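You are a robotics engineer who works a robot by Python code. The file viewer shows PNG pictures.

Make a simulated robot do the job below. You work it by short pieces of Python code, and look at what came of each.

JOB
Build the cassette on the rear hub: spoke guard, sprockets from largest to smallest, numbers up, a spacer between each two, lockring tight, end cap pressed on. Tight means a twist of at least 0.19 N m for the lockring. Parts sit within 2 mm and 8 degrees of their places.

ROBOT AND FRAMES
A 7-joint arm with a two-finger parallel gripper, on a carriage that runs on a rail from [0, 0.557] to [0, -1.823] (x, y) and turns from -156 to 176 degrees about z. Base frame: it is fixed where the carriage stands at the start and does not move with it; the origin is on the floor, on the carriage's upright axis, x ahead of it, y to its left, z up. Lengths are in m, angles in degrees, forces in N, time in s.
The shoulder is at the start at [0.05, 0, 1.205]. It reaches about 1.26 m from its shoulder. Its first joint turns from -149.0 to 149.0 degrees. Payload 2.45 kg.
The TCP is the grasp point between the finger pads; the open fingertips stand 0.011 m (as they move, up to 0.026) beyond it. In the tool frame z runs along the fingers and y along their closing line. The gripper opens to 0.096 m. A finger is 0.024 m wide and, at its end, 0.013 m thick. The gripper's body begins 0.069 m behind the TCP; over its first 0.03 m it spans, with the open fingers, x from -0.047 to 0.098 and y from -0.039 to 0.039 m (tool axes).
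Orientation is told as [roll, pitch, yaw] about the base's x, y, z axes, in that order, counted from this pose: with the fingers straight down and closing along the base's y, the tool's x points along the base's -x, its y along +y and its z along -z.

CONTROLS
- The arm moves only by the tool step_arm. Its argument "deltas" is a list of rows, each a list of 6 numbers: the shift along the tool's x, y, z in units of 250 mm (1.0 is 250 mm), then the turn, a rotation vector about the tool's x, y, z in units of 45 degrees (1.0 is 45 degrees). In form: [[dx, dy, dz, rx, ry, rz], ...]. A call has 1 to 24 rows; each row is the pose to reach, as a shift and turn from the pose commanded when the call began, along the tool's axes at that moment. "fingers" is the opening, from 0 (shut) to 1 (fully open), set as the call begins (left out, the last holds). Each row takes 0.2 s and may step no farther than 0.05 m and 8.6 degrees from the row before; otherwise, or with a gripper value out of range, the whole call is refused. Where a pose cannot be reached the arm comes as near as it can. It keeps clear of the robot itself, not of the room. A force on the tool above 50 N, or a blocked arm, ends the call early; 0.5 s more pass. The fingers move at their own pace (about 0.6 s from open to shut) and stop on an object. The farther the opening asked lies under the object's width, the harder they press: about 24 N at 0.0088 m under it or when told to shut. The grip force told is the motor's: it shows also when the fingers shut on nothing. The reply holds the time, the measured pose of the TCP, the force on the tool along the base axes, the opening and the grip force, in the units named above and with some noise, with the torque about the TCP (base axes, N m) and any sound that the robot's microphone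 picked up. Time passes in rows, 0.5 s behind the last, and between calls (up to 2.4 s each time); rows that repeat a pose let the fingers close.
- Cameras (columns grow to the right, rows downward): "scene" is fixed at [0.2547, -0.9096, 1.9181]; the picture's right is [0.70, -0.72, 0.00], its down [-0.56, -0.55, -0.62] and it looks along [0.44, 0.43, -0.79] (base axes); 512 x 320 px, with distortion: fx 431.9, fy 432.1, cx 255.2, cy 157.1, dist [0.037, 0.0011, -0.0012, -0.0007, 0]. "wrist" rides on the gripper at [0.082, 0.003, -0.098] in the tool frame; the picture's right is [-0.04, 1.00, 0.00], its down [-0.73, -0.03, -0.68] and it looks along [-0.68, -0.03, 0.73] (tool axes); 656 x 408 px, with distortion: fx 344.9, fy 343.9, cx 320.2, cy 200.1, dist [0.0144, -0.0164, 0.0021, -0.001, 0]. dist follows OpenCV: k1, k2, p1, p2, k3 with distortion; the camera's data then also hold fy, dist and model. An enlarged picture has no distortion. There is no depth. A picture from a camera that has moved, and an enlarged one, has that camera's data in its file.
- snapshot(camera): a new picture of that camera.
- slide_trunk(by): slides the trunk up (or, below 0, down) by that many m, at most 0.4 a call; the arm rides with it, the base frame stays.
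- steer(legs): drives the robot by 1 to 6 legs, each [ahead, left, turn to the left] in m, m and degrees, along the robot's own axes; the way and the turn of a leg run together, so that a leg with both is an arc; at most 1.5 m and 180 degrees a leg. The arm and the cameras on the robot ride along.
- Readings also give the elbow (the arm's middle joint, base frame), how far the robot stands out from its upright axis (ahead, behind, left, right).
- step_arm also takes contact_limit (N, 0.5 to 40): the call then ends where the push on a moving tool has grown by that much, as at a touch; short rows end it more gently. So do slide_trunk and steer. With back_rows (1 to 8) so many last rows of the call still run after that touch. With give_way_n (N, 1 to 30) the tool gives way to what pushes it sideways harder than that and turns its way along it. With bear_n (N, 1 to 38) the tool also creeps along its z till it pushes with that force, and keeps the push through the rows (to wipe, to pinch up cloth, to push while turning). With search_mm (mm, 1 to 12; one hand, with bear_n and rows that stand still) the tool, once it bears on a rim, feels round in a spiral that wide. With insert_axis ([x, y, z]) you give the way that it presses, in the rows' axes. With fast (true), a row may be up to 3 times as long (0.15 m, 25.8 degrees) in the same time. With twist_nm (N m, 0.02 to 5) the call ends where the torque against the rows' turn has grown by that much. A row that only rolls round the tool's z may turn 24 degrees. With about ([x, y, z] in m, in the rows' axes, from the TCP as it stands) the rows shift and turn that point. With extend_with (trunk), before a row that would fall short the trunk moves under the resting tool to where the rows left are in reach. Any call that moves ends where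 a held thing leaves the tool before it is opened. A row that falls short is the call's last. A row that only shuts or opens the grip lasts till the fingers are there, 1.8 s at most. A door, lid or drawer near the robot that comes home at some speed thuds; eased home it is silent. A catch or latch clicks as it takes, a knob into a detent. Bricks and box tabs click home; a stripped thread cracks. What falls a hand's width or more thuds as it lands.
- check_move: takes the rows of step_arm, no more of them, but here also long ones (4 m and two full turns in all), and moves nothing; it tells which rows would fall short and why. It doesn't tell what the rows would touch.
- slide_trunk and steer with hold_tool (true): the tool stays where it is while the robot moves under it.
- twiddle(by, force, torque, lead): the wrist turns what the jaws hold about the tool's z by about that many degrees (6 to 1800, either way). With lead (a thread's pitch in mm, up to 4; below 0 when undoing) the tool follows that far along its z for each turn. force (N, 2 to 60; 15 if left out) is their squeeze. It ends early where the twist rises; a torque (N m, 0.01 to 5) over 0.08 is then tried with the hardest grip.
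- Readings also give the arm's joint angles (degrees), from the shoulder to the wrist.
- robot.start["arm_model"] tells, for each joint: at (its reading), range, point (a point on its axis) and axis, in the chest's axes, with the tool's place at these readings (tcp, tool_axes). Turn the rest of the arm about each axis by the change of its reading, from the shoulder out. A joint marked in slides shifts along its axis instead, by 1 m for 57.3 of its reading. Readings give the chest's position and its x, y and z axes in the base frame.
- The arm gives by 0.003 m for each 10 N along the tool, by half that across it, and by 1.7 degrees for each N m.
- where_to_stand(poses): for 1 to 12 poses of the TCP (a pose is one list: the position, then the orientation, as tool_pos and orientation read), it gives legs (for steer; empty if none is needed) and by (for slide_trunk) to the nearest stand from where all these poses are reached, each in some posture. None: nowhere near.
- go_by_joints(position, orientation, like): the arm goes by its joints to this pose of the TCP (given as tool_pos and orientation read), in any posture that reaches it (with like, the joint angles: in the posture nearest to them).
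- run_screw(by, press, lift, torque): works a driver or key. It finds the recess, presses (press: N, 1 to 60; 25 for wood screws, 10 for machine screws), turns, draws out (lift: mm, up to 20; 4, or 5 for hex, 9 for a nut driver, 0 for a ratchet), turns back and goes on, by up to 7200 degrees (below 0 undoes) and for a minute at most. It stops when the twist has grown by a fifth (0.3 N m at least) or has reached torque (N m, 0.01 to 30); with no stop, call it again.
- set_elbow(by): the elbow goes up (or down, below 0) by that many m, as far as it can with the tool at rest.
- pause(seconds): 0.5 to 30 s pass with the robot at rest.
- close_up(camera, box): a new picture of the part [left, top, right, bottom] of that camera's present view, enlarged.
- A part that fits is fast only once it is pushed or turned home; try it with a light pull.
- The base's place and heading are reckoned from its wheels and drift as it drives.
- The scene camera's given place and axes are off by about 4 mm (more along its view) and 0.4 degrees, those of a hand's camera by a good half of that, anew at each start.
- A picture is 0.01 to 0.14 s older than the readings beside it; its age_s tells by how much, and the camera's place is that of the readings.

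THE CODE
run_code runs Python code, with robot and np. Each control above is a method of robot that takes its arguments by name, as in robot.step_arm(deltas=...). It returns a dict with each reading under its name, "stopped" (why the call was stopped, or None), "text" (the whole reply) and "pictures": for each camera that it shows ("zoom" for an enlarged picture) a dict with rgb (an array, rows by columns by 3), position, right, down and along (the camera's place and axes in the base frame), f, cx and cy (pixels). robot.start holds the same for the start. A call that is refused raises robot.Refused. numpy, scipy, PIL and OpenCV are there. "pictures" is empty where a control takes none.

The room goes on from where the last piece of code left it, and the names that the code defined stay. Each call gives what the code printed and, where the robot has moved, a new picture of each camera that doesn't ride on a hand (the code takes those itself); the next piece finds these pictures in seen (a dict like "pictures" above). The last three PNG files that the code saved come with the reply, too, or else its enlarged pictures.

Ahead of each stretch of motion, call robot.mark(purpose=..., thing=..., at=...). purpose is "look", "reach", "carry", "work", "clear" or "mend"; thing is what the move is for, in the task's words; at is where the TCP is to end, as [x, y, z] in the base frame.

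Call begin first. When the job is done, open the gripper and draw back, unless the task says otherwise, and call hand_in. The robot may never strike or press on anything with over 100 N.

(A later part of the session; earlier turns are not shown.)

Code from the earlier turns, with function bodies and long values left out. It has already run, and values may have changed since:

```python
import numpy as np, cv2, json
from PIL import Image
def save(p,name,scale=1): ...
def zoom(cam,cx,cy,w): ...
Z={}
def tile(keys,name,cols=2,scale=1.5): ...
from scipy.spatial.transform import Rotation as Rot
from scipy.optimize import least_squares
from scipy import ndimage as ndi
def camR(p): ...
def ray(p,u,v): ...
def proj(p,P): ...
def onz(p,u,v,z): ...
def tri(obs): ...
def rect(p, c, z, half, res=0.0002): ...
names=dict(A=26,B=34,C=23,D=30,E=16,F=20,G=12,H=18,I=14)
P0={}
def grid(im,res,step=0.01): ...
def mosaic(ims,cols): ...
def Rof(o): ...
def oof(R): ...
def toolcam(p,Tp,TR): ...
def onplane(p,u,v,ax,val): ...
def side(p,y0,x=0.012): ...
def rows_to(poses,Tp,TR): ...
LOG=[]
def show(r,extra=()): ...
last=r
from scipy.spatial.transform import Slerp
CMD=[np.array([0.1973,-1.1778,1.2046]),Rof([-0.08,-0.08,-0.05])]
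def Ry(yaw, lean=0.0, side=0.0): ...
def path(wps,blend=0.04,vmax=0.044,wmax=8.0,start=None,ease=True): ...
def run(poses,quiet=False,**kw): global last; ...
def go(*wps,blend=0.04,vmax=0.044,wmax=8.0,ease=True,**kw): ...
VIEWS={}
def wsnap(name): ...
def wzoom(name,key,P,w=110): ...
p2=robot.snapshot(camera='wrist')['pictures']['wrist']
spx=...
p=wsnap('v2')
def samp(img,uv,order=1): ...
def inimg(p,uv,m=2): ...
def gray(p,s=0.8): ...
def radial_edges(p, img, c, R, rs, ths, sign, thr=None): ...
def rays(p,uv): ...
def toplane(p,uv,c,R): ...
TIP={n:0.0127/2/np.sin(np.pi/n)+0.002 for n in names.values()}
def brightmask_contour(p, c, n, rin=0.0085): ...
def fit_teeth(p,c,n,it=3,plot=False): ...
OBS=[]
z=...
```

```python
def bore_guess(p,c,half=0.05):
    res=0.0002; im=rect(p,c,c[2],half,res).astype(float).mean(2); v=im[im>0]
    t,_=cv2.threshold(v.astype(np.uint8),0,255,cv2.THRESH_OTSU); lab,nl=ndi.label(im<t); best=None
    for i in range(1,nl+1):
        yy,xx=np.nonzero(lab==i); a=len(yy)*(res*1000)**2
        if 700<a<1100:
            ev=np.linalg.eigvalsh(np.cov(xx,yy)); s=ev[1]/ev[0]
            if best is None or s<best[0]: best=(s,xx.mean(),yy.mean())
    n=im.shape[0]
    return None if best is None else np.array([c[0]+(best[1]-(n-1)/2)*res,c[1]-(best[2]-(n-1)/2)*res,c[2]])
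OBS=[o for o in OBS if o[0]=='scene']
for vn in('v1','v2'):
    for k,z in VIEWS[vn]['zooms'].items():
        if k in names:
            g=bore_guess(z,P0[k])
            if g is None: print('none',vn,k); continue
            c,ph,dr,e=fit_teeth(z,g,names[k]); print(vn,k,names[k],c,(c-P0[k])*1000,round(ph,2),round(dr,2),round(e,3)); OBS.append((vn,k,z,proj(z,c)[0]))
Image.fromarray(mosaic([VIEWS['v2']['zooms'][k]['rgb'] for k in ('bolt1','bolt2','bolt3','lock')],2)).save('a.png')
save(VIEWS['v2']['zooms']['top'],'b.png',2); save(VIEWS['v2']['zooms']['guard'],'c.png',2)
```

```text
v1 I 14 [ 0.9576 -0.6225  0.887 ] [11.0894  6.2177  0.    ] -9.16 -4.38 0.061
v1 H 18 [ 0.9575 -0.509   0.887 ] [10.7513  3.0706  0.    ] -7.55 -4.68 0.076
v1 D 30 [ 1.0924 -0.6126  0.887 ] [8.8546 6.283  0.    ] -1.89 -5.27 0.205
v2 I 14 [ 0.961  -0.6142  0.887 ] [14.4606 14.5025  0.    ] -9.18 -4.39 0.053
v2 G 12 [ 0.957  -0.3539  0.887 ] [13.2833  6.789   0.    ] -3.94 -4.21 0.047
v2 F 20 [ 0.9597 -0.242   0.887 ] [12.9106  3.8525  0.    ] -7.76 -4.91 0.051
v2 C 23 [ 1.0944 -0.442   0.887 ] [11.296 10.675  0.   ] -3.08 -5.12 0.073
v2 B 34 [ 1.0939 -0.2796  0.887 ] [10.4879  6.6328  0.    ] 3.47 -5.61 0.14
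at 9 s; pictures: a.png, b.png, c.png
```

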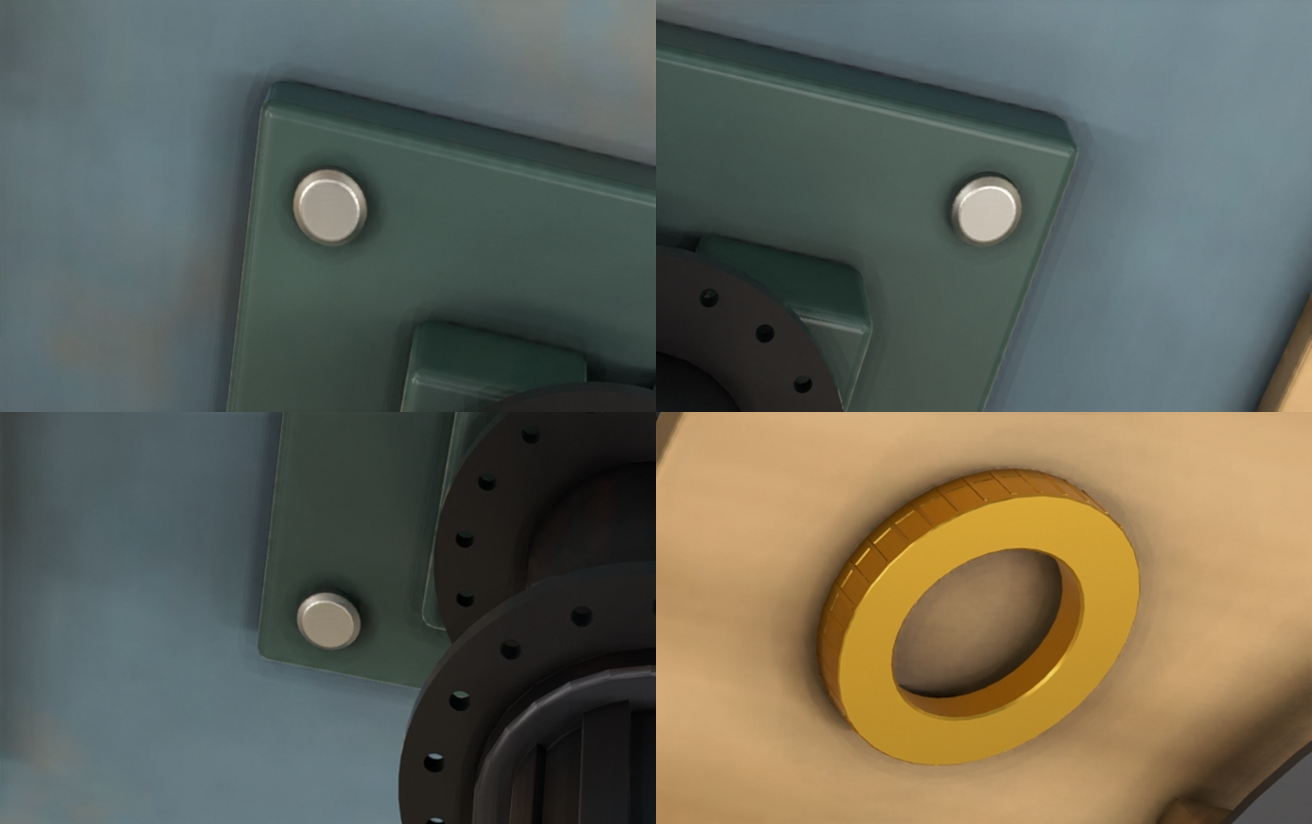

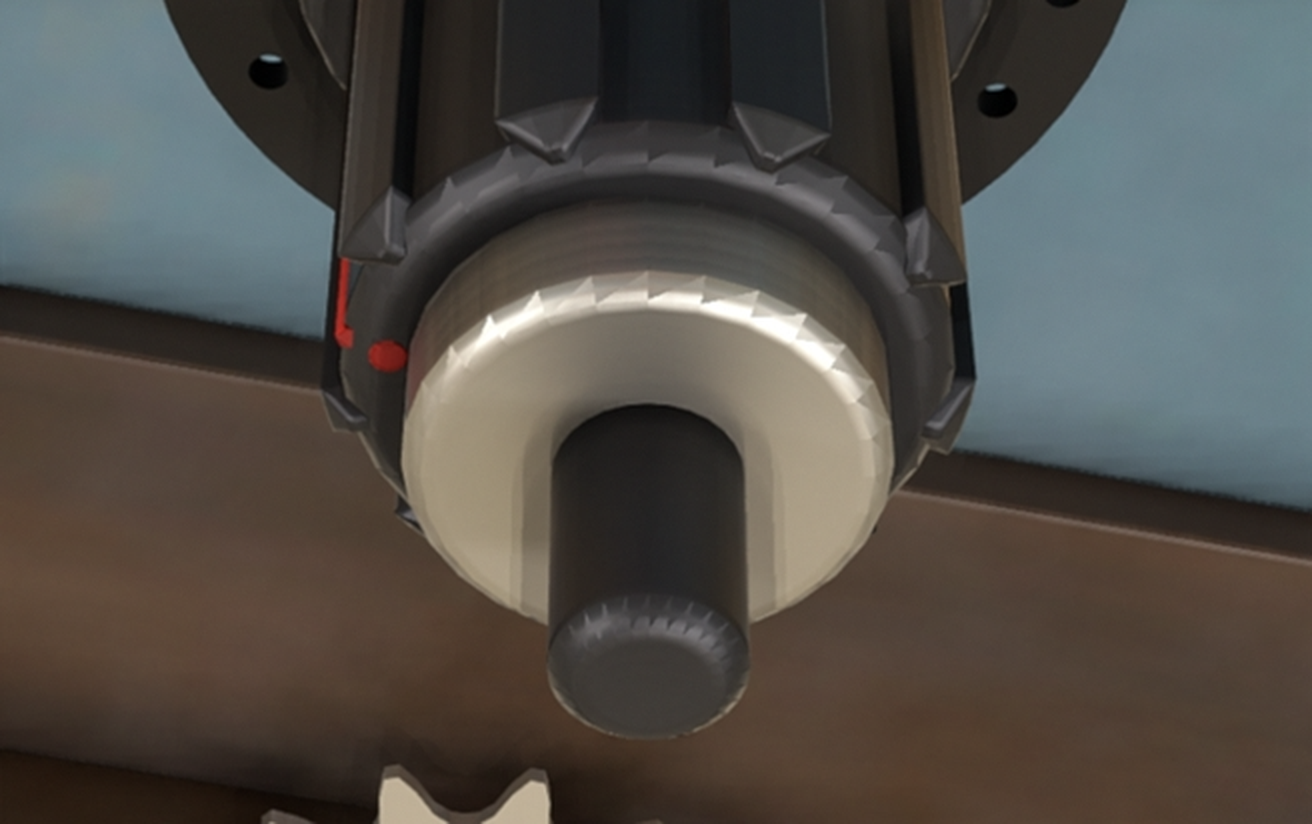

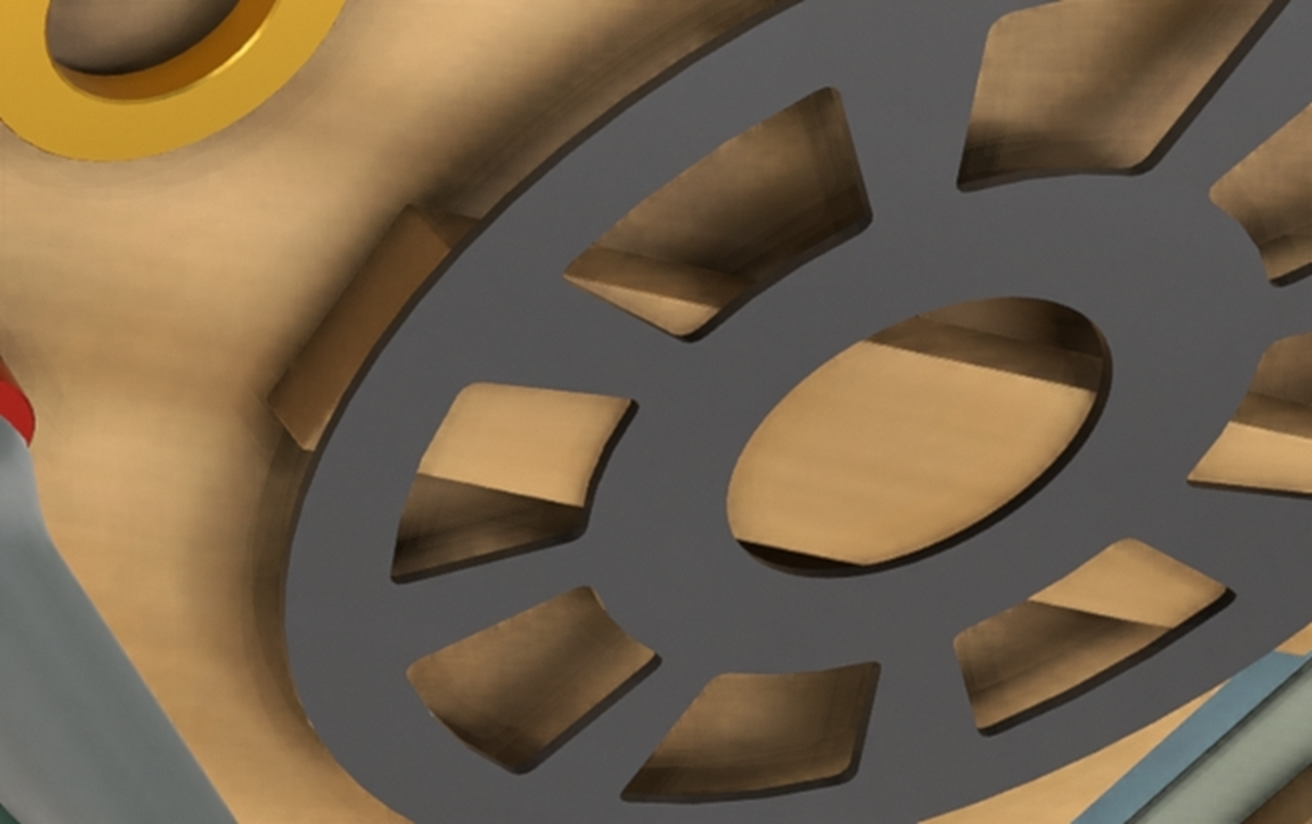

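```python
def chan(p,kind):
    a=p['rgb'].astype(float); R,G,B=a[...,0],a[...,1],a[...,2]
    if kind=='blue': v=B-0.5*(R+G)
    elif kind=='yellow': v=100*((G-B)/(R+10))+40*((R-B)/(R+10))
    elif kind=='red': v=100*(R-G)/(R+G+15)
    elif kind=='grey': v=-100*(R-B)/(R+B+10)
    return ndi.gaussian_filter(v,0.8)
def contour(p,img,thr,minlen=60):
    up=cv2.resize(img,None,fx=3,fy=3,interpolation=cv2.INTER_LINEAR); m=(up>thr).astype(np.uint8)
    cs,_=cv2.findContours(m,cv2.RETR_LIST,cv2.CHAIN_APPROX_NONE); cs=[x[:,0] for x in cs if len(x)>minlen]
    if not cs: return np.zeros((0,2))
    uv=(np.vstack(cs)+0.5)/3-0.5; return uv[inimg(p,uv)][::4]
def tiltR(a,b): return Rot.from_rotvec([a,b,0],degrees=True).as_matrix()
def tube_rad(p,uv,c,R,h):
    a=toplane(p,uv,c,R); b=toplane(p,uv,c-h*R[:,2],R); d=b-a
    t=np.clip(-(a*d).sum(1)/((d*d).sum(1)+1e-15),0,1)
    return np.linalg.norm(a+t[:,None]*d,axis=1),np.maximum(np.linalg.norm(a,axis=1),np.linalg.norm(b,axis=1))
def tube_res(p,uv,c,R,ro,ri,h):
    rmin,rmax=tube_rad(p,uv,c,R,h); e1=(rmin-ro)*1000; e2=(ri-rmax)*1000
    return np.where(np.abs(e1)<np.abs(e2),e1,e2)
def fit_tube(views,c,tilt,ro,ri,h,free='xy',R0_=np.eye(3),gate=(3,1.0,0.5)):
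    # views: list of (picture, uv)
    v=dict(x=c[0]*1000,y=c[1]*1000,z=c[2]*1000,a=tilt[0],b=tilt[1],o=ro*1000,i=ri*1000,h=h*1000)
    def allres(v,vs): return np.concatenate([tube_res(p,uv,np.array([v['x'],v['y'],v['z']])/1000,tiltR(v['a'],v['b'])@R0_,v['o']/1000,v['i']/1000,v['h']/1000) for p,uv in vs])
    for g in gate:
        vs=[(p,uv[np.abs(allres(v,[(p,uv)]))<g]) for p,uv in views]
        f=lambda x:allres({**v,**dict(zip(free,x))},vs)
        s=least_squares(f,[v[k] for k in free],loss='cauchy',f_scale=g/4,x_scale=1.0); v.update(zip(free,s.x))
    v['c']=np.array([v['x'],v['y'],v['z']])/1000; v['e']=float(np.median(np.abs(s.fun))); v['n']=len(s.fun); return v
def fmt(v): return ' '.join(f"{k}={v[k]:.2f}" for k in 'xyzaboihe')+f" n={v['n']}"
def blob_center(p,img,thr,near):
    lab,nl=ndi.label(ndi.binary_fill_holes(img>thr)); best=None
    for i in range(1,nl+1):
        yy,xx=np.nonzero(lab==i)
        if len(yy)<500: continue
        d=np.hypot(xx.mean()-near[0],yy.mean()-near[1])
        if best is None or d<best[0]: best=(d,xx.mean(),yy.mean())
    return best[1:]
SPO={}
scsp={'f1':('sp2',402,849-480),'f2':('sp2',240,715-480),'f3':('sp1',1156-768,374),'f4':('sp1',976-768,251),'b1':('sp2',569,673-480),'b2':('sp1',1419-768,359),'b3':('sp1',1255-768,215),'b4':('sp1',1177-768,98)}
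tl={'f4':(0,-25),'b2':(0,-25),'b3':(0,-25)}
for k,(zn,u,v) in scsp.items():
    for vn in ('scene','v1','v2'):
        if vn=='scene': p=Z[zn]; uv0=(u/1.5,v/1.5); z0=0.887
        elif k in VIEWS[vn]['zooms']:
            p=VIEWS[vn]['zooms'][k]; z0=0.881; uv0=blob_center(p,chan(p,'blue'),5,(328,206))
        else: continue
        if vn=='v2' and k=='b2': continue
        uv=contour(p,chan(p,'blue'),2); c=onz(p,*uv0,z0)
        f=fit_tube([(p,uv)],c,tl.get(k,(0,0)),0.0207,0.0177,0.0024,free='xyoi'+('ab' if k in tl else 'h'))
        print(k,vn,fmt(f)); SPO[k,vn]=(p,uv,f)
```

```text
f1 scene x=720.88 y=-700.38 z=887.00 a=0.00 b=0.00 o=20.41 i=17.25 h=1.25 e=0.06 n=360
f1 v1 x=740.30 y=-695.37 z=881.00 a=0.00 b=0.00 o=20.31 i=17.14 h=1.79 e=0.04 n=1216
f2 scene x=720.95 y=-639.57 z=887.00 a=0.00 b=0.00 o=20.42 i=17.23 h=1.08 e=0.06 n=347
f2 v1 x=740.06 y=-635.27 z=881.00 a=0.00 b=0.00 o=20.32 i=17.08 h=1.52 e=0.04 n=1215
f3 scene x=721.04 y=-578.83 z=887.00 a=0.00 b=0.00 o=20.44 i=17.26 h=1.15 e=0.06 n=337
f3 v1 x=739.89 y=-575.16 z=881.00 a=0.00 b=0.00 o=20.33 i=17.07 h=1.48 e=0.04 n=1226
f4 scene x=713.58 y=-510.74 z=887.00 a=-0.25 b=-28.25 o=20.38 i=17.41 h=2.40 e=0.06 n=338
f4 v1 x=732.15 y=-507.96 z=881.00 a=-0.69 b=-29.07 o=20.23 i=17.21 h=2.40 e=0.04 n=1337
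b1 scene x=799.03 y=-700.59 z=887.00 a=0.00 b=0.00 o=20.41 i=17.22 h=1.09 e=0.07 n=345
b1 v1 x=818.11 y=-695.21 z=881.00 a=0.00 b=0.00 o=20.35 i=17.15 h=1.69 e=0.06 n=936
b2 scene x=779.87 y=-631.86 z=887.00 a=0.74 b=-18.33 o=20.21 i=17.34 h=2.40 e=0.07 n=350
b2 v1 x=797.95 y=-625.91 z=881.00 a=0.19 b=-18.22 o=19.90 i=17.03 h=2.40 e=0.07 n=1053
b3 scene x=783.70 y=-563.63 z=887.00 a=0.55 b=-20.14 o=20.25 i=17.33 h=2.40 e=0.07 n=338
b3 v1 x=801.56 y=-559.21 z=881.00 a=-0.19 b=-20.60 o=19.98 i=17.06 h=2.40 e=0.06 n=1060
b3 v2 x=804.64 y=-552.20 z=881.00 a=0.66 b=-20.32 o=19.99 i=17.14 h=2.40 e=0.06 n=1206
b4 scene x=799.36 y=-518.28 z=887.00 a=0.00 b=0.00 o=20.44 i=17.19 h=1.16 e=0.07 n=312
b4 v1 x=814.17 y=-519.03 z=881.00 a=0.00 b=0.00 o=21.20 i=16.25 h=0.00 e=0.16 n=314
b4 v2 x=820.01 y=-509.40 z=881.00 a=0.00 b=0.00 o=20.31 i=17.10 h=1.71 e=0.04 n=1075
at 9 s; pictures: none, as the robot has not moved
```

```python
OBS=[o for o in OBS if o[1] in names]
for (k,vn),(p,uv,f) in SPO.items():
    if (k,vn)!=('b4','v1'): OBS.append((vn,k,p,proj(p,f['c'])[0]))
# bolts (top face centres)
OBS+= [('scene','bolt1',Z['hub'],np.array([541.5,565])/2-0.25),('scene','bolt2',Z['hub'],np.array([319,380.5])/2-0.25),('scene','bolt3',Z['hub'],np.array([714,420])/2-0.25)]
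v2z=VIEWS['v2']['zooms']
OBS+= [('v2','bolt1',v2z['bolt1'],np.array([329,210.5])),('v2','bolt2',v2z['bolt2'],np.array([985-656,211.5])),('v2','bolt3',v2z['bolt3'],np.array([327,624-412]))]
OBS+= [('scene','axle',Z['hub2'],np.array([769,116])/3-0.33),('v2','axle',v2z['top'],np.array([649,686])/2)]
OBS+= [('scene','hdot',Z['hub2'],np.array([877,332])/3-0.33),('v2','hdot',v2z['top'],np.array([387,356])/2)]
OBS+= [('scene','lock',Z['lock'],np.array([387,384])/2),('v2','lock',v2z['lock'],np.array([988-656,630-412]))]
OBS+= [('scene','guard',Z['guard'],np.array([458,270])/2),('v2','guard',v2z['guard'],np.array([925,434])/2)]
def adj(p,d):
    q=dict(p); M=camR(p).T; q['position']=p['position']+M@(d[:3]/1000); M2=M@Rot.from_rotvec(d[3:],degrees=True).as_matrix()
    q['right'],q['down'],q['along']=M2.T; return q
def adjw(p,d):
    q=dict(p); q['position']=p['position']+d[:3]/1000; M2=Rot.from_rotvec(d[3:],degrees=True).as_matrix()@camR(p).T
    q['right'],q['down'],q['along']=M2.T; return q
CAL=dict(he=np.zeros(6),scene=np.zeros(6),view={}); PT={}
def BA(verbose=True,extra=None):
    vs=sorted({o[0] for o in OBS}-{'scene'}); ks=sorted({o[1] for o in OBS})
    for k in ks:
        if k not in PT:
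            ob=[(o[2],*o[3]) for o in OBS if o[1]==k]
            PT[k]=tri(ob)[0] if len(ob)>1 else onz(*ob[0],0.883)
    x0=np.r_[CAL['he'],CAL['scene'],np.concatenate([CAL['view'].get(v,np.zeros(6)) for v in vs]),np.concatenate([PT[k]*1000 for k in ks])]
    def un(x): return x[:6],x[6:12],{v:x[12+6*i:18+6*i] for i,v in enumerate(vs)},{k:x[12+6*len(vs)+3*i:15+6*len(vs)+3*i]/1000 for i,k in enumerate(ks)}
    pre=[(o,camR(o[2]),np.array([(o[3][0]-o[2]['cx'])/o[2]['f'],(o[3][1]-o[2]['cy'])/o[2]['f']])) for o in OBS]
    def f(x):
        he,sc,vw,pt=un(x); r=[]; Rh=Rot.from_rotvec(he[3:],degrees=True).as_matrix()
        Rv={v:Rot.from_rotvec(d[3:],degrees=True).as_matrix() for v,d in {**vw,'scene':sc}.items()}
        for (vn,k,p,uv),M,xy in pre:
            if vn=='scene': pos=p['position']+sc[:3]/1000; A=Rv[vn]@M.T
            else: pos=p['position']+M.T@he[:3]/1000+vw[vn][:3]/1000; A=Rv[vn]@M.T@Rh
            c=A.T@(pt[k]-pos); sg=0.5 if k in('guard','lock','axle','cap') else 0.15
            r+=list((c[:2]-xy*c[2])*1000/sg)
        r+=list(he[:3]/2.5)+list(he[3:]/0.25)+list(sc[:3]/np.array([12,12,5]))+list(sc[3:]/0.4)
        for v in vs: r+=list(vw[v][:3]/0.6)+list(vw[v][3:]/0.08)
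        for grp in (list(names),['f1','f2','f3','b1','b4'],['bolt1','bolt2','bolt3']):
            zs=np.array([pt[k][2] for k in grp]); r+=list((zs-zs.mean())*1000/0.1)
        if extra: r+=list(extra(he,sc,vw,pt))
        return np.array(r)
    s=least_squares(f,x0,loss='soft_l1',f_scale=2.0); he,sc,vw,pt=un(s.x)
    CAL.update(he=he,scene=sc); CAL['view'].update(vw); PT.update(pt)
    sd=np.sqrt(np.diag(np.linalg.pinv(s.jac.T@s.jac)))
    print('he',he,'sd',sd[:6]); print('scene',sc,'cost',2*s.cost,len(s.fun)-len(s.x))
    if verbose:
        for v in vs: print(v,vw[v])
        for i,k in enumerate(ks): print(k,pt[k]*1000,sd[12+6*len(vs)+3*i:15+6*len(vs)+3*i].round(1))
        for i,o in enumerate(OBS):
            if np.abs(s.fun[2*i:2*i+2]).max()>2.5: print('  big',o[0],o[1],s.fun[2*i:2*i+2])
BA()
```

```text
he [ 1.6673  0.085  -0.1551  0.1307 -0.2349  0.1412] sd [2.3195 2.17   2.4712 0.1041 0.155  0.1512]
scene [ 6.4659  1.6263 -0.7101 -0.112  -0.4723  0.0393] cost 15.488546884240513 41
v1 [ 0.3821 -0.0258 -0.5879 -0.0036  0.0168  0.0201]
v2 [-0.4002  0.0218  0.6021 -0.0015 -0.0043 -0.0468]
A [1110.939  -106.7027  875.6953] [4.3 3.9 3.1]
B [1111.1491 -275.8379  875.6907] [4.1 3.5 3.1]
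C [1111.3205 -444.8572  875.6867] [4.1 3.3 3.1]
D [1111.669  -614.0326  875.7084] [4.1 3.4 3.1]
E [ 971.5562 -106.951   875.6953] [3.7 3.5 3.1]
F [ 971.8341 -235.7889  875.7018] [3.6 3.2 3.1]
G [ 968.6802 -352.2564  875.6966] [3.5 3.  3.1]
H [ 972.0585 -505.5737  875.6924] [3.4 3.  3.1]
I [ 971.9809 -623.9061  875.6903] [3.5 3.  3.1]
axle [ 788.3647 -374.1938 1018.1874] [3.  2.7 3. ]
b1 [ 822.672  -697.3297  873.9548] [3.  2.9 3. ]
b2 [ 804.7771 -626.6256  870.6036] [2.9 2.7 3.1]
b3 [ 808.1551 -557.3938  871.3639] [2.9 2.7 3. ]
b4 [ 822.7396 -512.1121  873.9234] [2.9 2.7 3. ]
bolt1 [ 754.1369 -418.3284  868.2845] [2.7 2.5 3. ]
bolt2 [ 754.0081 -330.8234  868.3217] [2.7 2.6 3. ]
bolt3 [ 822.0389 -418.5964  868.288 ] [2.9 2.7 3. ]
f1 [ 742.9639 -697.2738  873.947 ] [2.7 2.7 3. ]
f2 [ 742.9464 -635.5455  873.9436] [2.7 2.6 3. ]
f3 [ 742.9727 -573.8738  873.9385] [2.7 2.6 3. ]
f4 [ 734.8399 -505.2045  874.8585] [4.4 3.7 8.2]
guard [ 776.2712 -101.01    879.6292] [3.2 3.9 4. ]
hdot [ 789.3599 -387.7223  996.1934] [2.8 2.6 2.7]
lock [ 745.4766 -224.3426  875.7512] [3.5 4.4 6.1]
at 9 s; pictures: none, as the robot has not moved
```

```python
def W(p): return adj(p,CAL['he'])
def SC(p): return adjw(p,CAL['scene'])
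def gpoint(zt,lean,h,s):
    # tool point: h above the lowest finger corner and s from it toward the finger's middle (level)
    a=np.radians(abs(lean)); sg=1 if lean>=0 else -1
    return np.array([sg*(-0.012+s*np.cos(a)+h*np.sin(a)),0,zt+s*np.sin(a)-h*np.cos(a)])
Rg=Ry(-70,25); G=gpoint(0.013,25,0.005,0.005); print(G, Rg@(np.array([-0.012,0,0.013])-G), Rg@(np.array([0.012,0,0.013])-G))
gc=np.array([0.7763,-0.101,0.878])
tcp=gc+[0,0,0.028]-Rg@G
robot.mark(purpose='reach',thing='spoke guard',at=(gc-Rg@G).tolist())
wps=[([0.755,-0.25,1.06],Ry(-25,8)),(tcp+[0,0,0.07],Ry(-65,23)),(tcp,Rg)]
print(robot.check_move(deltas=rows_to(wps,*CMD))['text'])
r=go(*wps,blend=0.07,fingers=0.86/0.96)
p=wsnap('g1'); save(p,'a.png',2)
```

```text
[-0.0054  0.      0.0106] [ 0.0017 -0.0047 -0.005 ] [-0.0057  0.0157  0.0051]
every row is in reach
stopped: None | clock: 12.7 | tool_pos: [0.7734, -0.1, 0.9175] | orientation: [-0.1, 25.1, -70.0] | wrist_force: [-0.3, -0.3, -0.2] | moment: [-0.01, -0.02, -0.01] | opening: 0.086 | grip_force: 0.2
   meas-cmd mm [-2.7695  0.6414 -0.3534] deg [0.063  0.1193 0.0423]
   TEXT ["joints allow a turn about the tool's z of: [80.0, -260.0]"]
at 13 s; pictures: scene, a.png
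```

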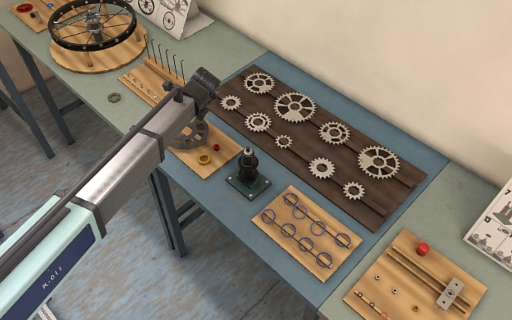

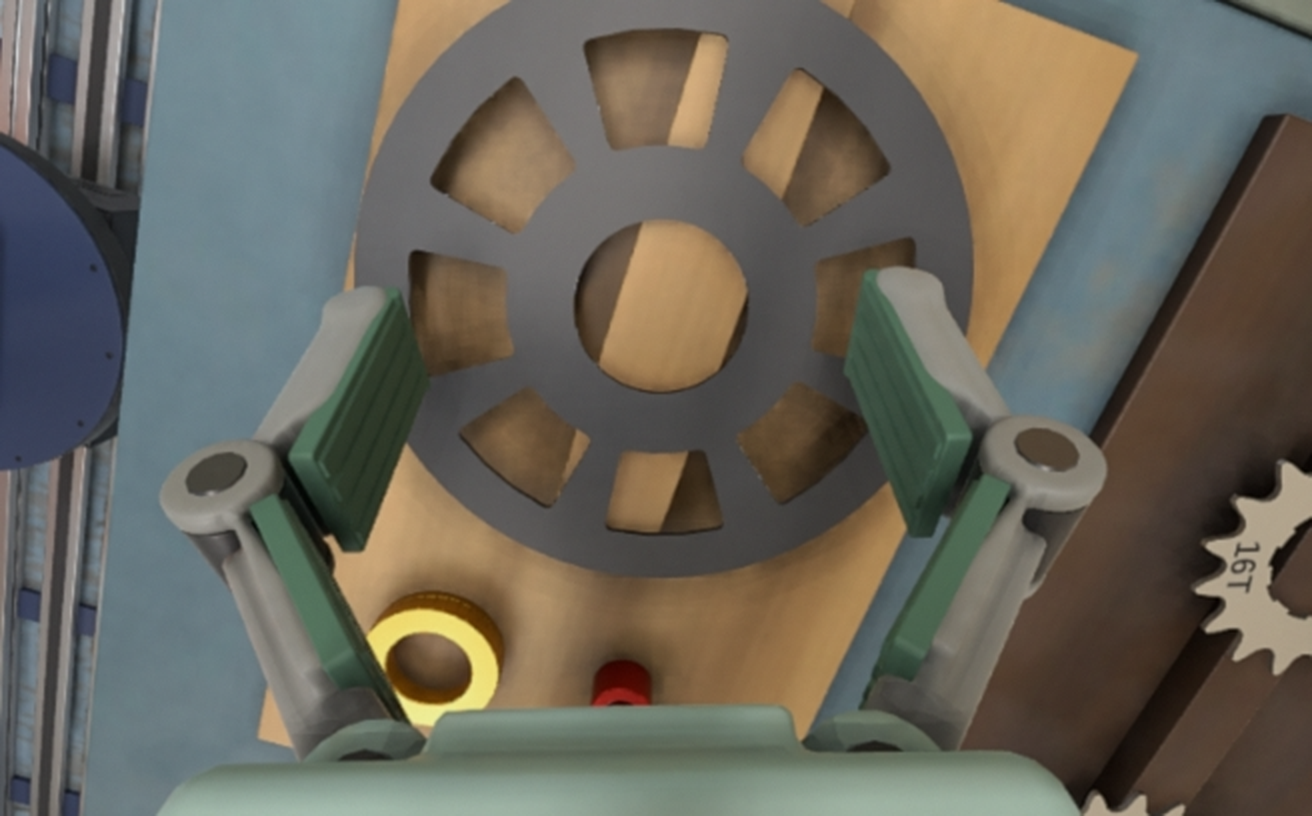

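```python
wzoom('g1','guard',(331,145),330); wzoom('g1','bore',(331,153),170); wzoom('g1','lock',(217,332),130); wzoom('g1','E',(620,283),170); wzoom('g1','fl',(190,165),110); wzoom('g1','fr',(445,158),110); wzoom('g1','cap',(311,340),110)
gz=VIEWS['g1']['zooms']
print(VIEWS['g1']['position']-CMD[0]-CMD[1]@np.array([0.082,0.003,-0.098]))
GV={}
for vn,p in (('scene',SC(Z['guard'])),('v2',W(VIEWS['v2']['zooms']['guard'])),('g1',W(gz['guard']))):
    uv=contour(p,chan(p,'grey'),-9); GV[vn]=(p,uv)
    f=fit_tube([(p,uv)],[0.7763,-0.101,0.878],(0,0),0.0747,0.0213,0.0015,free='xyoi',gate=(6,3,1.5,0.6)); print(vn,fmt(f))
    OBS=[o for o in OBS if (o[0],o[1])!=(vn,'guard')]
    raw={'scene':Z['guard'],'v2':VIEWS['v2']['zooms']['guard'],'g1':gz['guard']}[vn]
    OBS.append((vn,'guard',raw,proj(p,f['c'])[0]))
Image.fromarray(mosaic([gz[k]['rgb'] for k in ('fl','fr','lock','E')],2)).save('a.png')
Image.fromarray(grid(rect(W(gz['guard']),f['c'],0.878,0.08,0.00015),0.00015)).save('b.png')
```

```text
[-0.0011  0.0007  0.0001]
scene x=777.36 y=-99.01 z=878.00 a=0.00 b=0.00 o=72.93 i=22.24 h=1.50 e=0.22 n=595
v2 x=778.30 y=-100.29 z=878.00 a=0.00 b=0.00 o=72.60 i=21.73 h=1.50 e=0.11 n=765
g1 x=778.15 y=-94.99 z=878.00 a=0.00 b=0.00 o=72.95 i=21.33 h=1.50 e=0.07 n=749
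at 13 s; pictures: a.png, b.png
```

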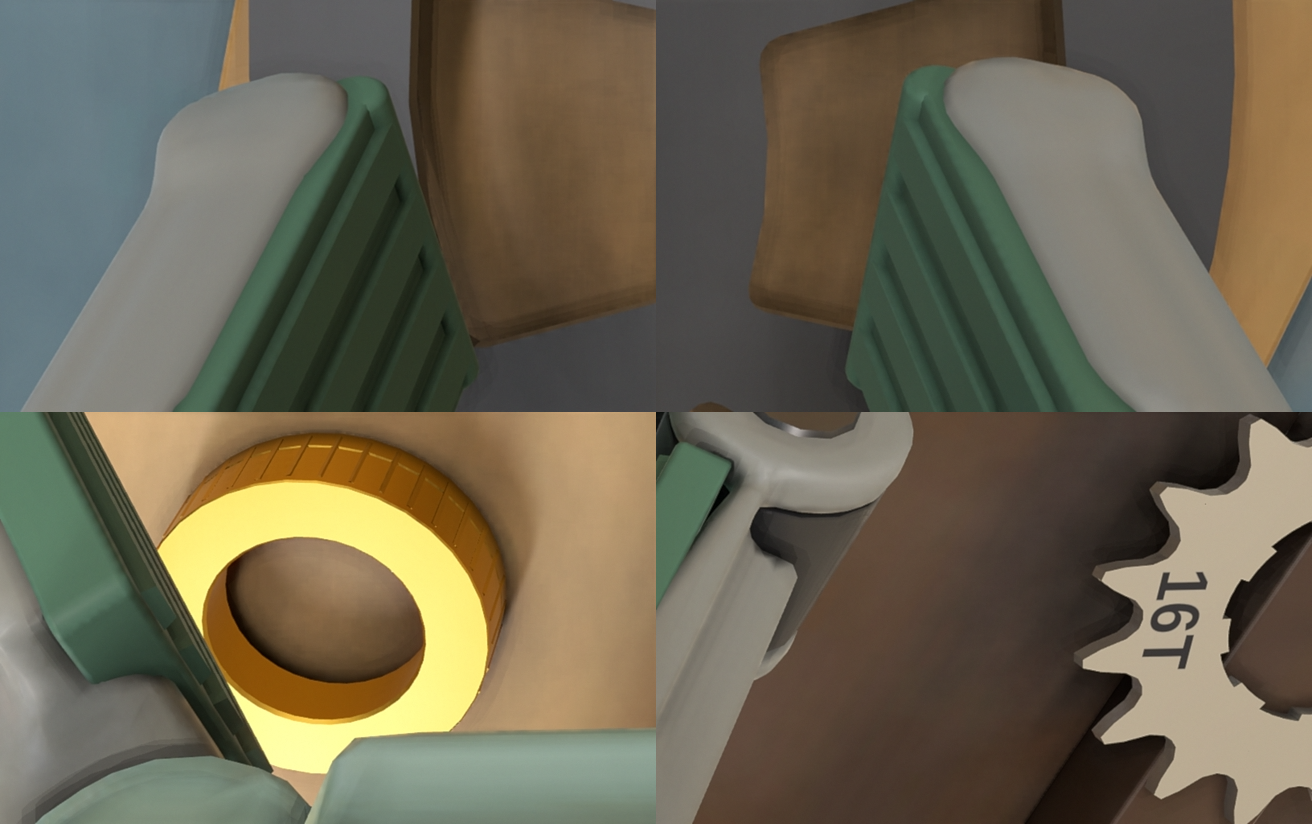

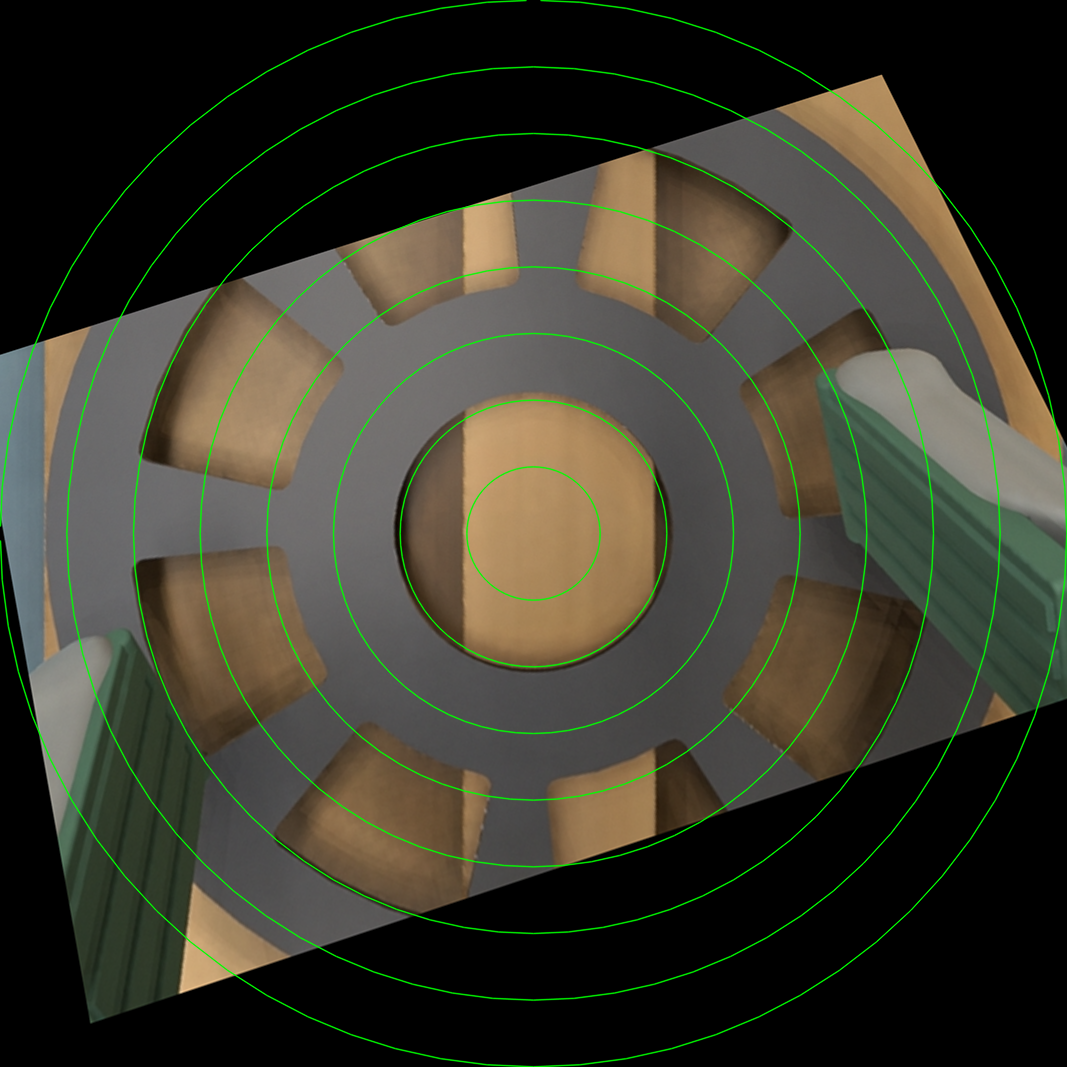

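```python
def edge_pts(p,c,R,radii,win=0.0012,img=None,n=180,signs=None,minq=0.25):
    img=gray(p) if img is None else img; out=[]
    for j,r0 in enumerate(radii):
        uv,g,ok=radial_edges(p,img,np.array(c),R,np.linspace(r0-win,r0+win,41),np.linspace(0,2*np.pi,n,endpoint=False),0 if signs is None else signs[j])
        if ok.sum(): ok&=g>minq*np.percentile(g[ok],70)
        out.append(uv[ok])
    return np.vstack(out)
def fit_face(p,c,ro,ri,free='xyoi',tilt=(0,0),wins=(0.003,0.0012,0.0006),img=None,signs=None):
    for w in wins:
        uv=edge_pts(p,c,tiltR(*tilt),[ro,ri],w,img,signs=signs)
        f=fit_tube([(p,uv)],c,tilt,ro,ri,1e-6,free=free,gate=(w*1000,w*400)); c,ro,ri,tilt=f['c'],f['o']/1000,f['i']/1000,(f['a'],f['b'])
    f['uv']=uv; return f
def overlay(p,circles,scale=2,pts=None):
    im=cv2.resize(p['rgb'],None,fx=scale,fy=scale,interpolation=cv2.INTER_CUBIC); th=np.linspace(0,2*np.pi,90,endpoint=False)
    for c,R,r in circles:
        for u,v in proj(p,np.array(c)+r*(np.outer(np.cos(th),R[:,0])+np.outer(np.sin(th),R[:,1]))):
            cv2.circle(im,(int(((u+0.5)*scale-0.5)*16),int(((v+0.5)*scale-0.5)*16)),20,(0,255,0),-1,cv2.LINE_AA,4)
    if pts is not None:
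        for u,v in pts: cv2.circle(im,(int(((u+0.5)*scale-0.5)*16),int(((v+0.5)*scale-0.5)*16)),20,(255,0,255),-1,cv2.LINE_AA,4)
    return im
I3=np.eye(3); ims=[]
def setobs(vn,k,raw,uv):
    global OBS
    OBS=[o for o in OBS if (o[0],o[1])!=(vn,k)]; OBS.append((vn,k,raw,np.array(uv,float)))
for vn,raw,uv0 in (('scene',Z['lock'],(193.5,192)),('v2',v2z['lock'],(332,218)),('g1',gz['lock'],(314,214))):
    p=SC(raw) if vn=='scene' else W(raw)
    f=fit_face(p,onz(p,*uv0,0.874),0.0200,0.0128,signs=(-1,1),wins=(0.0015,0.0008)); print(vn,fmt(f)); setobs(vn,'lock',raw,proj(p,f['c'])[0])
    ims.append(cv2.resize(overlay(p,[(f['c'],I3,f['o']/1000),(f['c'],I3,f['i']/1000)]),(656,412)))
for vn,raw,uv0 in (('scene',Z['guard'],(229,135)),('v2',v2z['guard'],(462.5,217)),('g1',gz['guard'],None)):
    p=SC(raw) if vn=='scene' else W(raw); c=onz(p,*uv0,0.878) if uv0 else np.array([0.77815,-0.095,0.878])
    f=fit_face(p,c,0.0735,0.0212,wins=(0.002,0.001),img=ndi.gaussian_filter(raw['rgb'][...,2].astype(float),0.8)); print(vn,fmt(f)); setobs(vn,'guard',raw,proj(p,f['c'])[0])
    ims.append(cv2.resize(overlay(p,[(f['c'],I3,f['o']/1000),(f['c'],I3,f['i']/1000)]),(656,412)))
Image.fromarray(mosaic(ims,2)).save('a.png')
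p=W(gz['E']); print(onz(p,660,210,0.8757))
c,ph,dr,e=fit_teeth(p,onz(p,665,222,0.8757),16); print(c,ph,dr,e)
```

```text
scene x=745.87 y=-223.50 z=874.00 a=0.00 b=0.00 o=20.30 i=12.86 h=0.00 e=0.07 n=284
v2 x=747.02 y=-223.10 z=874.00 a=0.00 b=0.00 o=20.23 i=13.05 h=0.00 e=0.03 n=276
g1 x=747.37 y=-217.18 z=874.00 a=0.00 b=0.00 o=20.14 i=12.96 h=0.00 e=0.02 n=252
scene x=777.25 y=-99.01 z=878.00 a=0.00 b=0.00 o=74.31 i=21.28 h=0.00 e=0.09 n=326
v2 x=777.91 y=-100.38 z=878.00 a=0.00 b=0.00 o=73.63 i=21.07 h=0.00 e=0.04 n=243
g1 x=778.15 y=-94.86 z=878.00 a=0.00 b=0.00 o=73.21 i=20.96 h=0.00 e=0.07 n=201
[ 0.9668 -0.107   0.8757]
[ 0.9706 -0.1044  0.8757] 8.754499294600604 -3.354896749262764 0.04109611036805119
at 13 s; pictures: a.png
```

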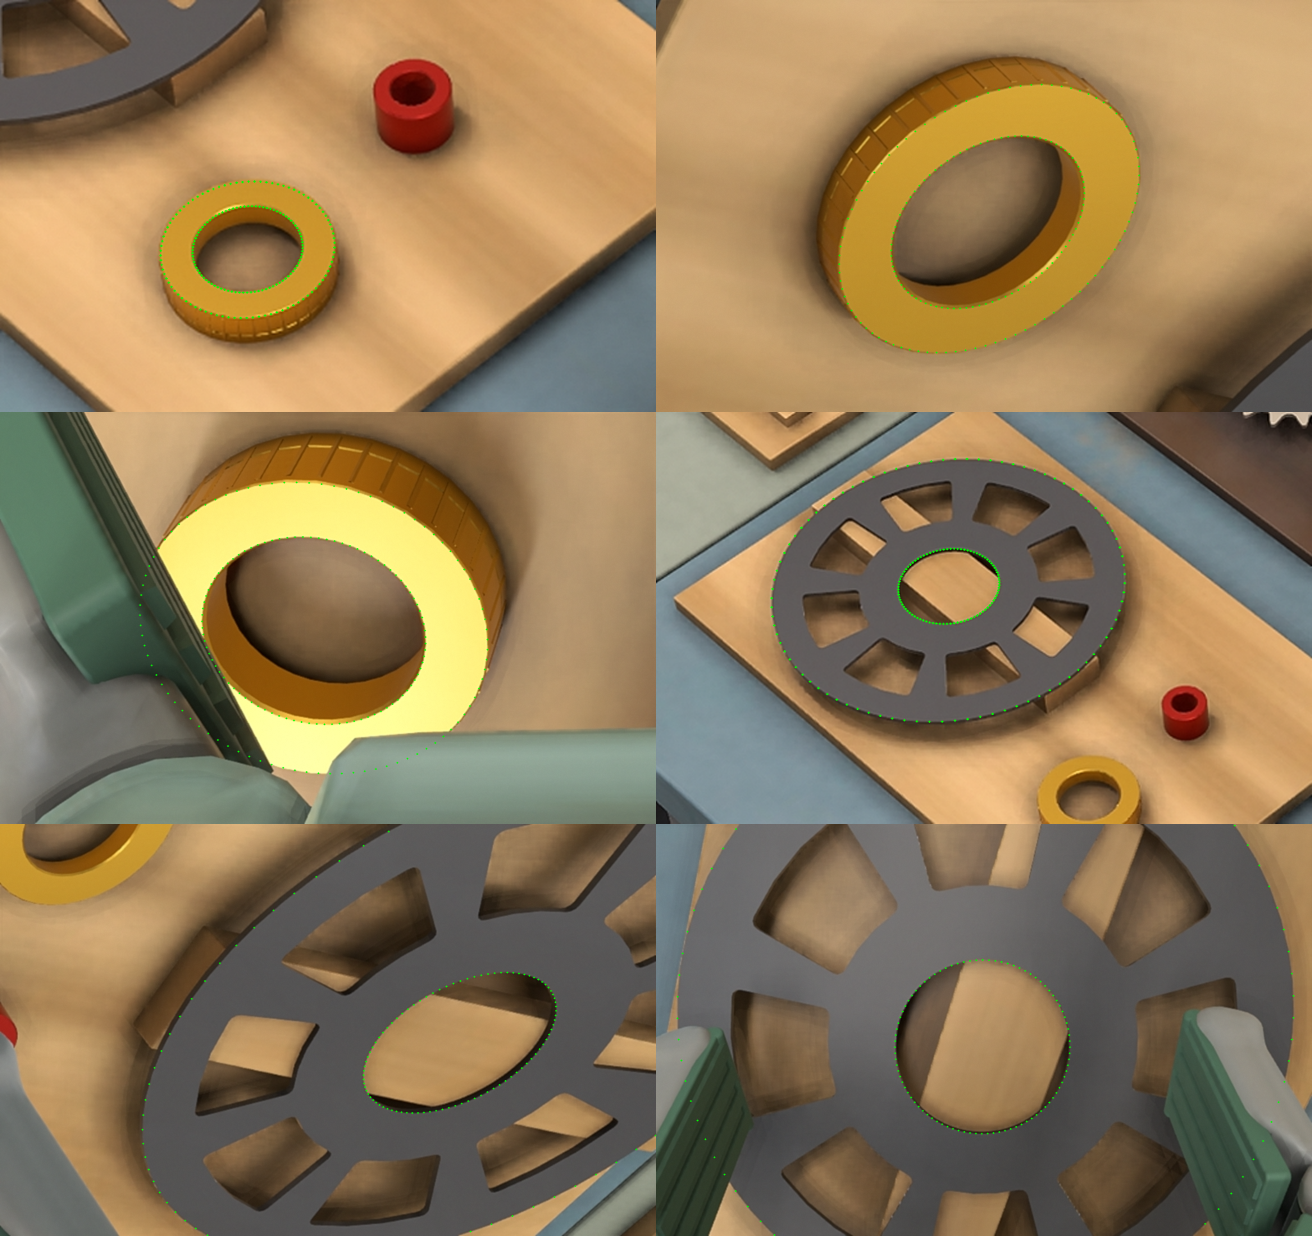

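```python
setobs('g1','E',gz['E'],proj(p,c)[0])
BA()
# fingertip corners in the camera frame, in nominal tool axes
Rc=np.array([[-0.0369,0.9993,-0.0009],[-0.7353,-0.0278,-0.6772],[-0.6768,-0.0242,0.7358]])
acc=[camR(VIEWS[v])@Rof(LOG[i]['r']['orientation']) for v,i in (('v1',0),('v2',1),('g1',2))]
for a in acc: print(a.ravel())
acc2=[camR(VIEWS[v])@VIEWS[v]['cmdR'] for v in ('v1','v2','g1')]
U,_,Vt=np.linalg.svd(sum(acc)); RCN=U@Vt; CPN=np.array([0.082,0.003,-0.098])
def TC(p):
    q=dict(p); q['position']=CPN.copy(); q['right'],q['down'],q['along']=RCN; return adj(q,CAL['he'])
def pair(pl,uvl,pr,uvr,op):
    a,b=TC(pl),TC(pr); dl,dr=ray(a,*uvl),ray(b,*uvr); m=np.array([dl[0]+dr[0],0,dl[2]+dr[2]]); m/=np.linalg.norm(m)
    dl=dl/(dl@m); dr=dr/(dr@m); t=op/(dr[1]-dl[1]); return (a['position']+dl*t)*1000,(a['position']+dr*t)*1000
print('near tip',*pair(gz['fl'],(386,88),gz['fr'],(904-656,80),0.086))
print('far tip',*pair(gz['fl'],(476,370),gz['fr'],(846-656,372),0.086))
print('open near',*pair(Z['fl'],(510/1.2,35/1.2),Z['fr'],((1042-787)/1.2,35/1.2),0.0959))
print('open far',*pair(Z['fl'],(567/1.2,195/1.2),Z['fr'],((999-787)/1.2,207/1.2),0.0959))
```

```text
he [ 2.129   0.3287  0.01    0.1361 -0.1541  0.137 ] sd [1.124  1.5296 2.0012 0.1    0.115  0.1223]
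scene [ 5.8458  0.4537 -0.2985 -0.0487 -0.501   0.0721] cost 16.256224036190147 47
g1 [ 0.0055 -0.0336  0.0664 -0.0015 -0.007  -0.0081]
v1 [ 0.3485 -0.0684 -0.683  -0.0109  0.0334  0.0141]
v2 [-0.3708  0.1011  0.593   0.0046 -0.015  -0.03  ]
A [1112.405  -104.3172  874.9295] [1.3 1.4 2.5]
B [1112.5657 -273.958   874.9245] [1.3 1.1 2.5]
C [1112.6726 -443.4573  874.923 ] [1.3 1.1 2.5]
D [1112.9689 -613.015   874.94  ] [1.6 1.2 2.5]
E [ 972.6423 -104.6883  874.9254] [1.  1.2 2.5]
F [ 972.8783 -233.9205  874.9324] [0.9 1.  2.5]
G [ 969.6979 -350.7681  874.9354] [1.  0.9 2.5]
H [ 973.0936 -504.4086  874.9309] [1.1 1.  2.5]
I [ 973.0073 -623.0132  874.9247] [1.3 1.1 2.5]
axle [ 788.7113 -373.2308 1018.0366] [1.5 1.2 2.8]
b1 [ 823.2743 -696.7027  873.3619] [1.4 1.2 2.5]
b2 [ 805.3493 -625.8963  869.992 ] [1.3 1.1 2.6]
b3 [ 808.7461 -556.5271  870.7485] [1.1 1.  2.5]
b4 [ 823.3347 -511.1681  873.338 ] [1.  1.  2.5]
bolt1 [ 754.4854 -417.3173  867.8857] [0.9 1.  2.6]
bolt2 [ 754.2964 -329.6611  867.9243] [0.9 1.  2.6]
bolt3 [ 822.5001 -417.5113  867.8848] [1.  0.9 2.6]
f1 [ 743.4405 -696.7129  873.3573] [1.4 1.3 2.5]
f2 [ 743.4045 -634.8877  873.3554] [1.2 1.2 2.5]
f3 [ 743.415  -573.1002  873.3492] [1.1 1.1 2.5]
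f4 [ 735.9583 -503.7162  872.7494] [3.6 3.  7.9]
guard [779.0617 -95.3717 875.1928] [1.  1.3 2.6]
hdot [ 789.7275 -386.754   995.992 ] [1.1 1.  2.5]
lock [ 747.7898 -219.9218  870.857 ] [0.9 1.1 2.5]
[-0.0389  0.9992  0.0003 -0.7331 -0.0283 -0.6795 -0.679  -0.0266  0.7337]
[-0.039   0.9992 -0.0007 -0.7341 -0.0291 -0.6784 -0.6779 -0.026   0.7347]
[-0.0398  0.9992  0.0007 -0.7332 -0.0287 -0.6794 -0.6788 -0.0275  0.7338]
near tip [ 11.2545 -42.9918  10.7604] [11.2889 43.0082 10.7826]
far tip [-11.8542 -43.0312  10.3457] [-11.8728  42.9688  10.3297]
open near [ 11.1355 -47.571    6.1188] [11.4349 48.329   6.3206]
open far [-11.8382 -47.8223   5.9645] [-12.0681  48.0777   5.7577]
at 13 s; pictures: none, as the robot has not moved
```

```python
def vtool(p):
    Rv=camR(p).T@RCN; return p['position']-Rv@CPN,Rv
def zt(w): return 0.0069+np.sqrt(0.056**2-(w/2-0.010)**2)-np.sqrt(0.056**2-0.038**2)
print([ (w,round(zt(w)*1000,1)) for w in (0.096,0.086,0.077,0.055,0.042,0.02)])
pv,Rv=vtool(VIEWS['g1'])
p=W(gz['guard']); f=fit_face(p,PT['guard'],0.0745,0.0213,wins=(0.002,0.001),img=ndi.gaussian_filter(p['rgb'][...,2].astype(float),0.8)); print(fmt(f))
Rg=Ry(-70.5,25); G=gpoint(zt(0.077),25,0.007,0.0053)
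tgt=f['c']-Rg@G+(CMD[0]-pv); print(tgt,CMD[0],pv)
robot.mark(purpose='reach',thing='spoke guard',at=tgt.tolist())
r=go((tgt+[0,0,0.012],Rg),(tgt,Rg),blend=0.008,vmax=0.012,contact_limit=4)
p=wsnap('g2'); save(p,'a.png',2)
wzoom('g2','fl',(190,170),130); wzoom('g2','fr',(445,163),130)
Image.fromarray(mosaic([VIEWS['g2']['zooms'][k]['rgb'] for k in ('fl','fr')],2)).save('b.png')
```

```text
[(0.096, np.float64(6.9)), (0.086, np.float64(11.0)), (0.077, np.float64(14.0)), (0.055, np.float64(19.0)), (0.042, np.float64(20.7)), (0.02, np.float64(21.8))]
x=779.08 y=-95.34 z=875.19 a=0.00 b=0.00 o=74.43 i=21.32 h=0.00 e=0.07 n=201
[ 0.7806 -0.0964  0.8859] [ 0.7762 -0.1006  0.9179] [ 0.7747 -0.0999  0.9179]
stopped: stopped in row 5: the force on the tool changed by as much as was asked; the commanded pose now lies on the row's line, as far along as the tool got | clock: 14.9 | tool_pos: [0.781, -0.0946, 0.8902] | orientation: [-0.1, 25.1, -70.4] | wrist_force: [-1.2, -0.1, 0.8] | moment: [-0.01, -0.03, 0.0] | opening: 0.086 | grip_force: 0.6
   meas-cmd mm [0. 0. 0.] deg [0. 0. 0.]
   TEXT ["joints allow a turn about the tool's z of: [80.0, -260.0]", "stopped in row 5: the force on the tool changed by as much as was asked; the commanded pose now lies on the row's line, as far along as the tool got"]
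at 15 s; pictures: scene, a.png, b.png
```

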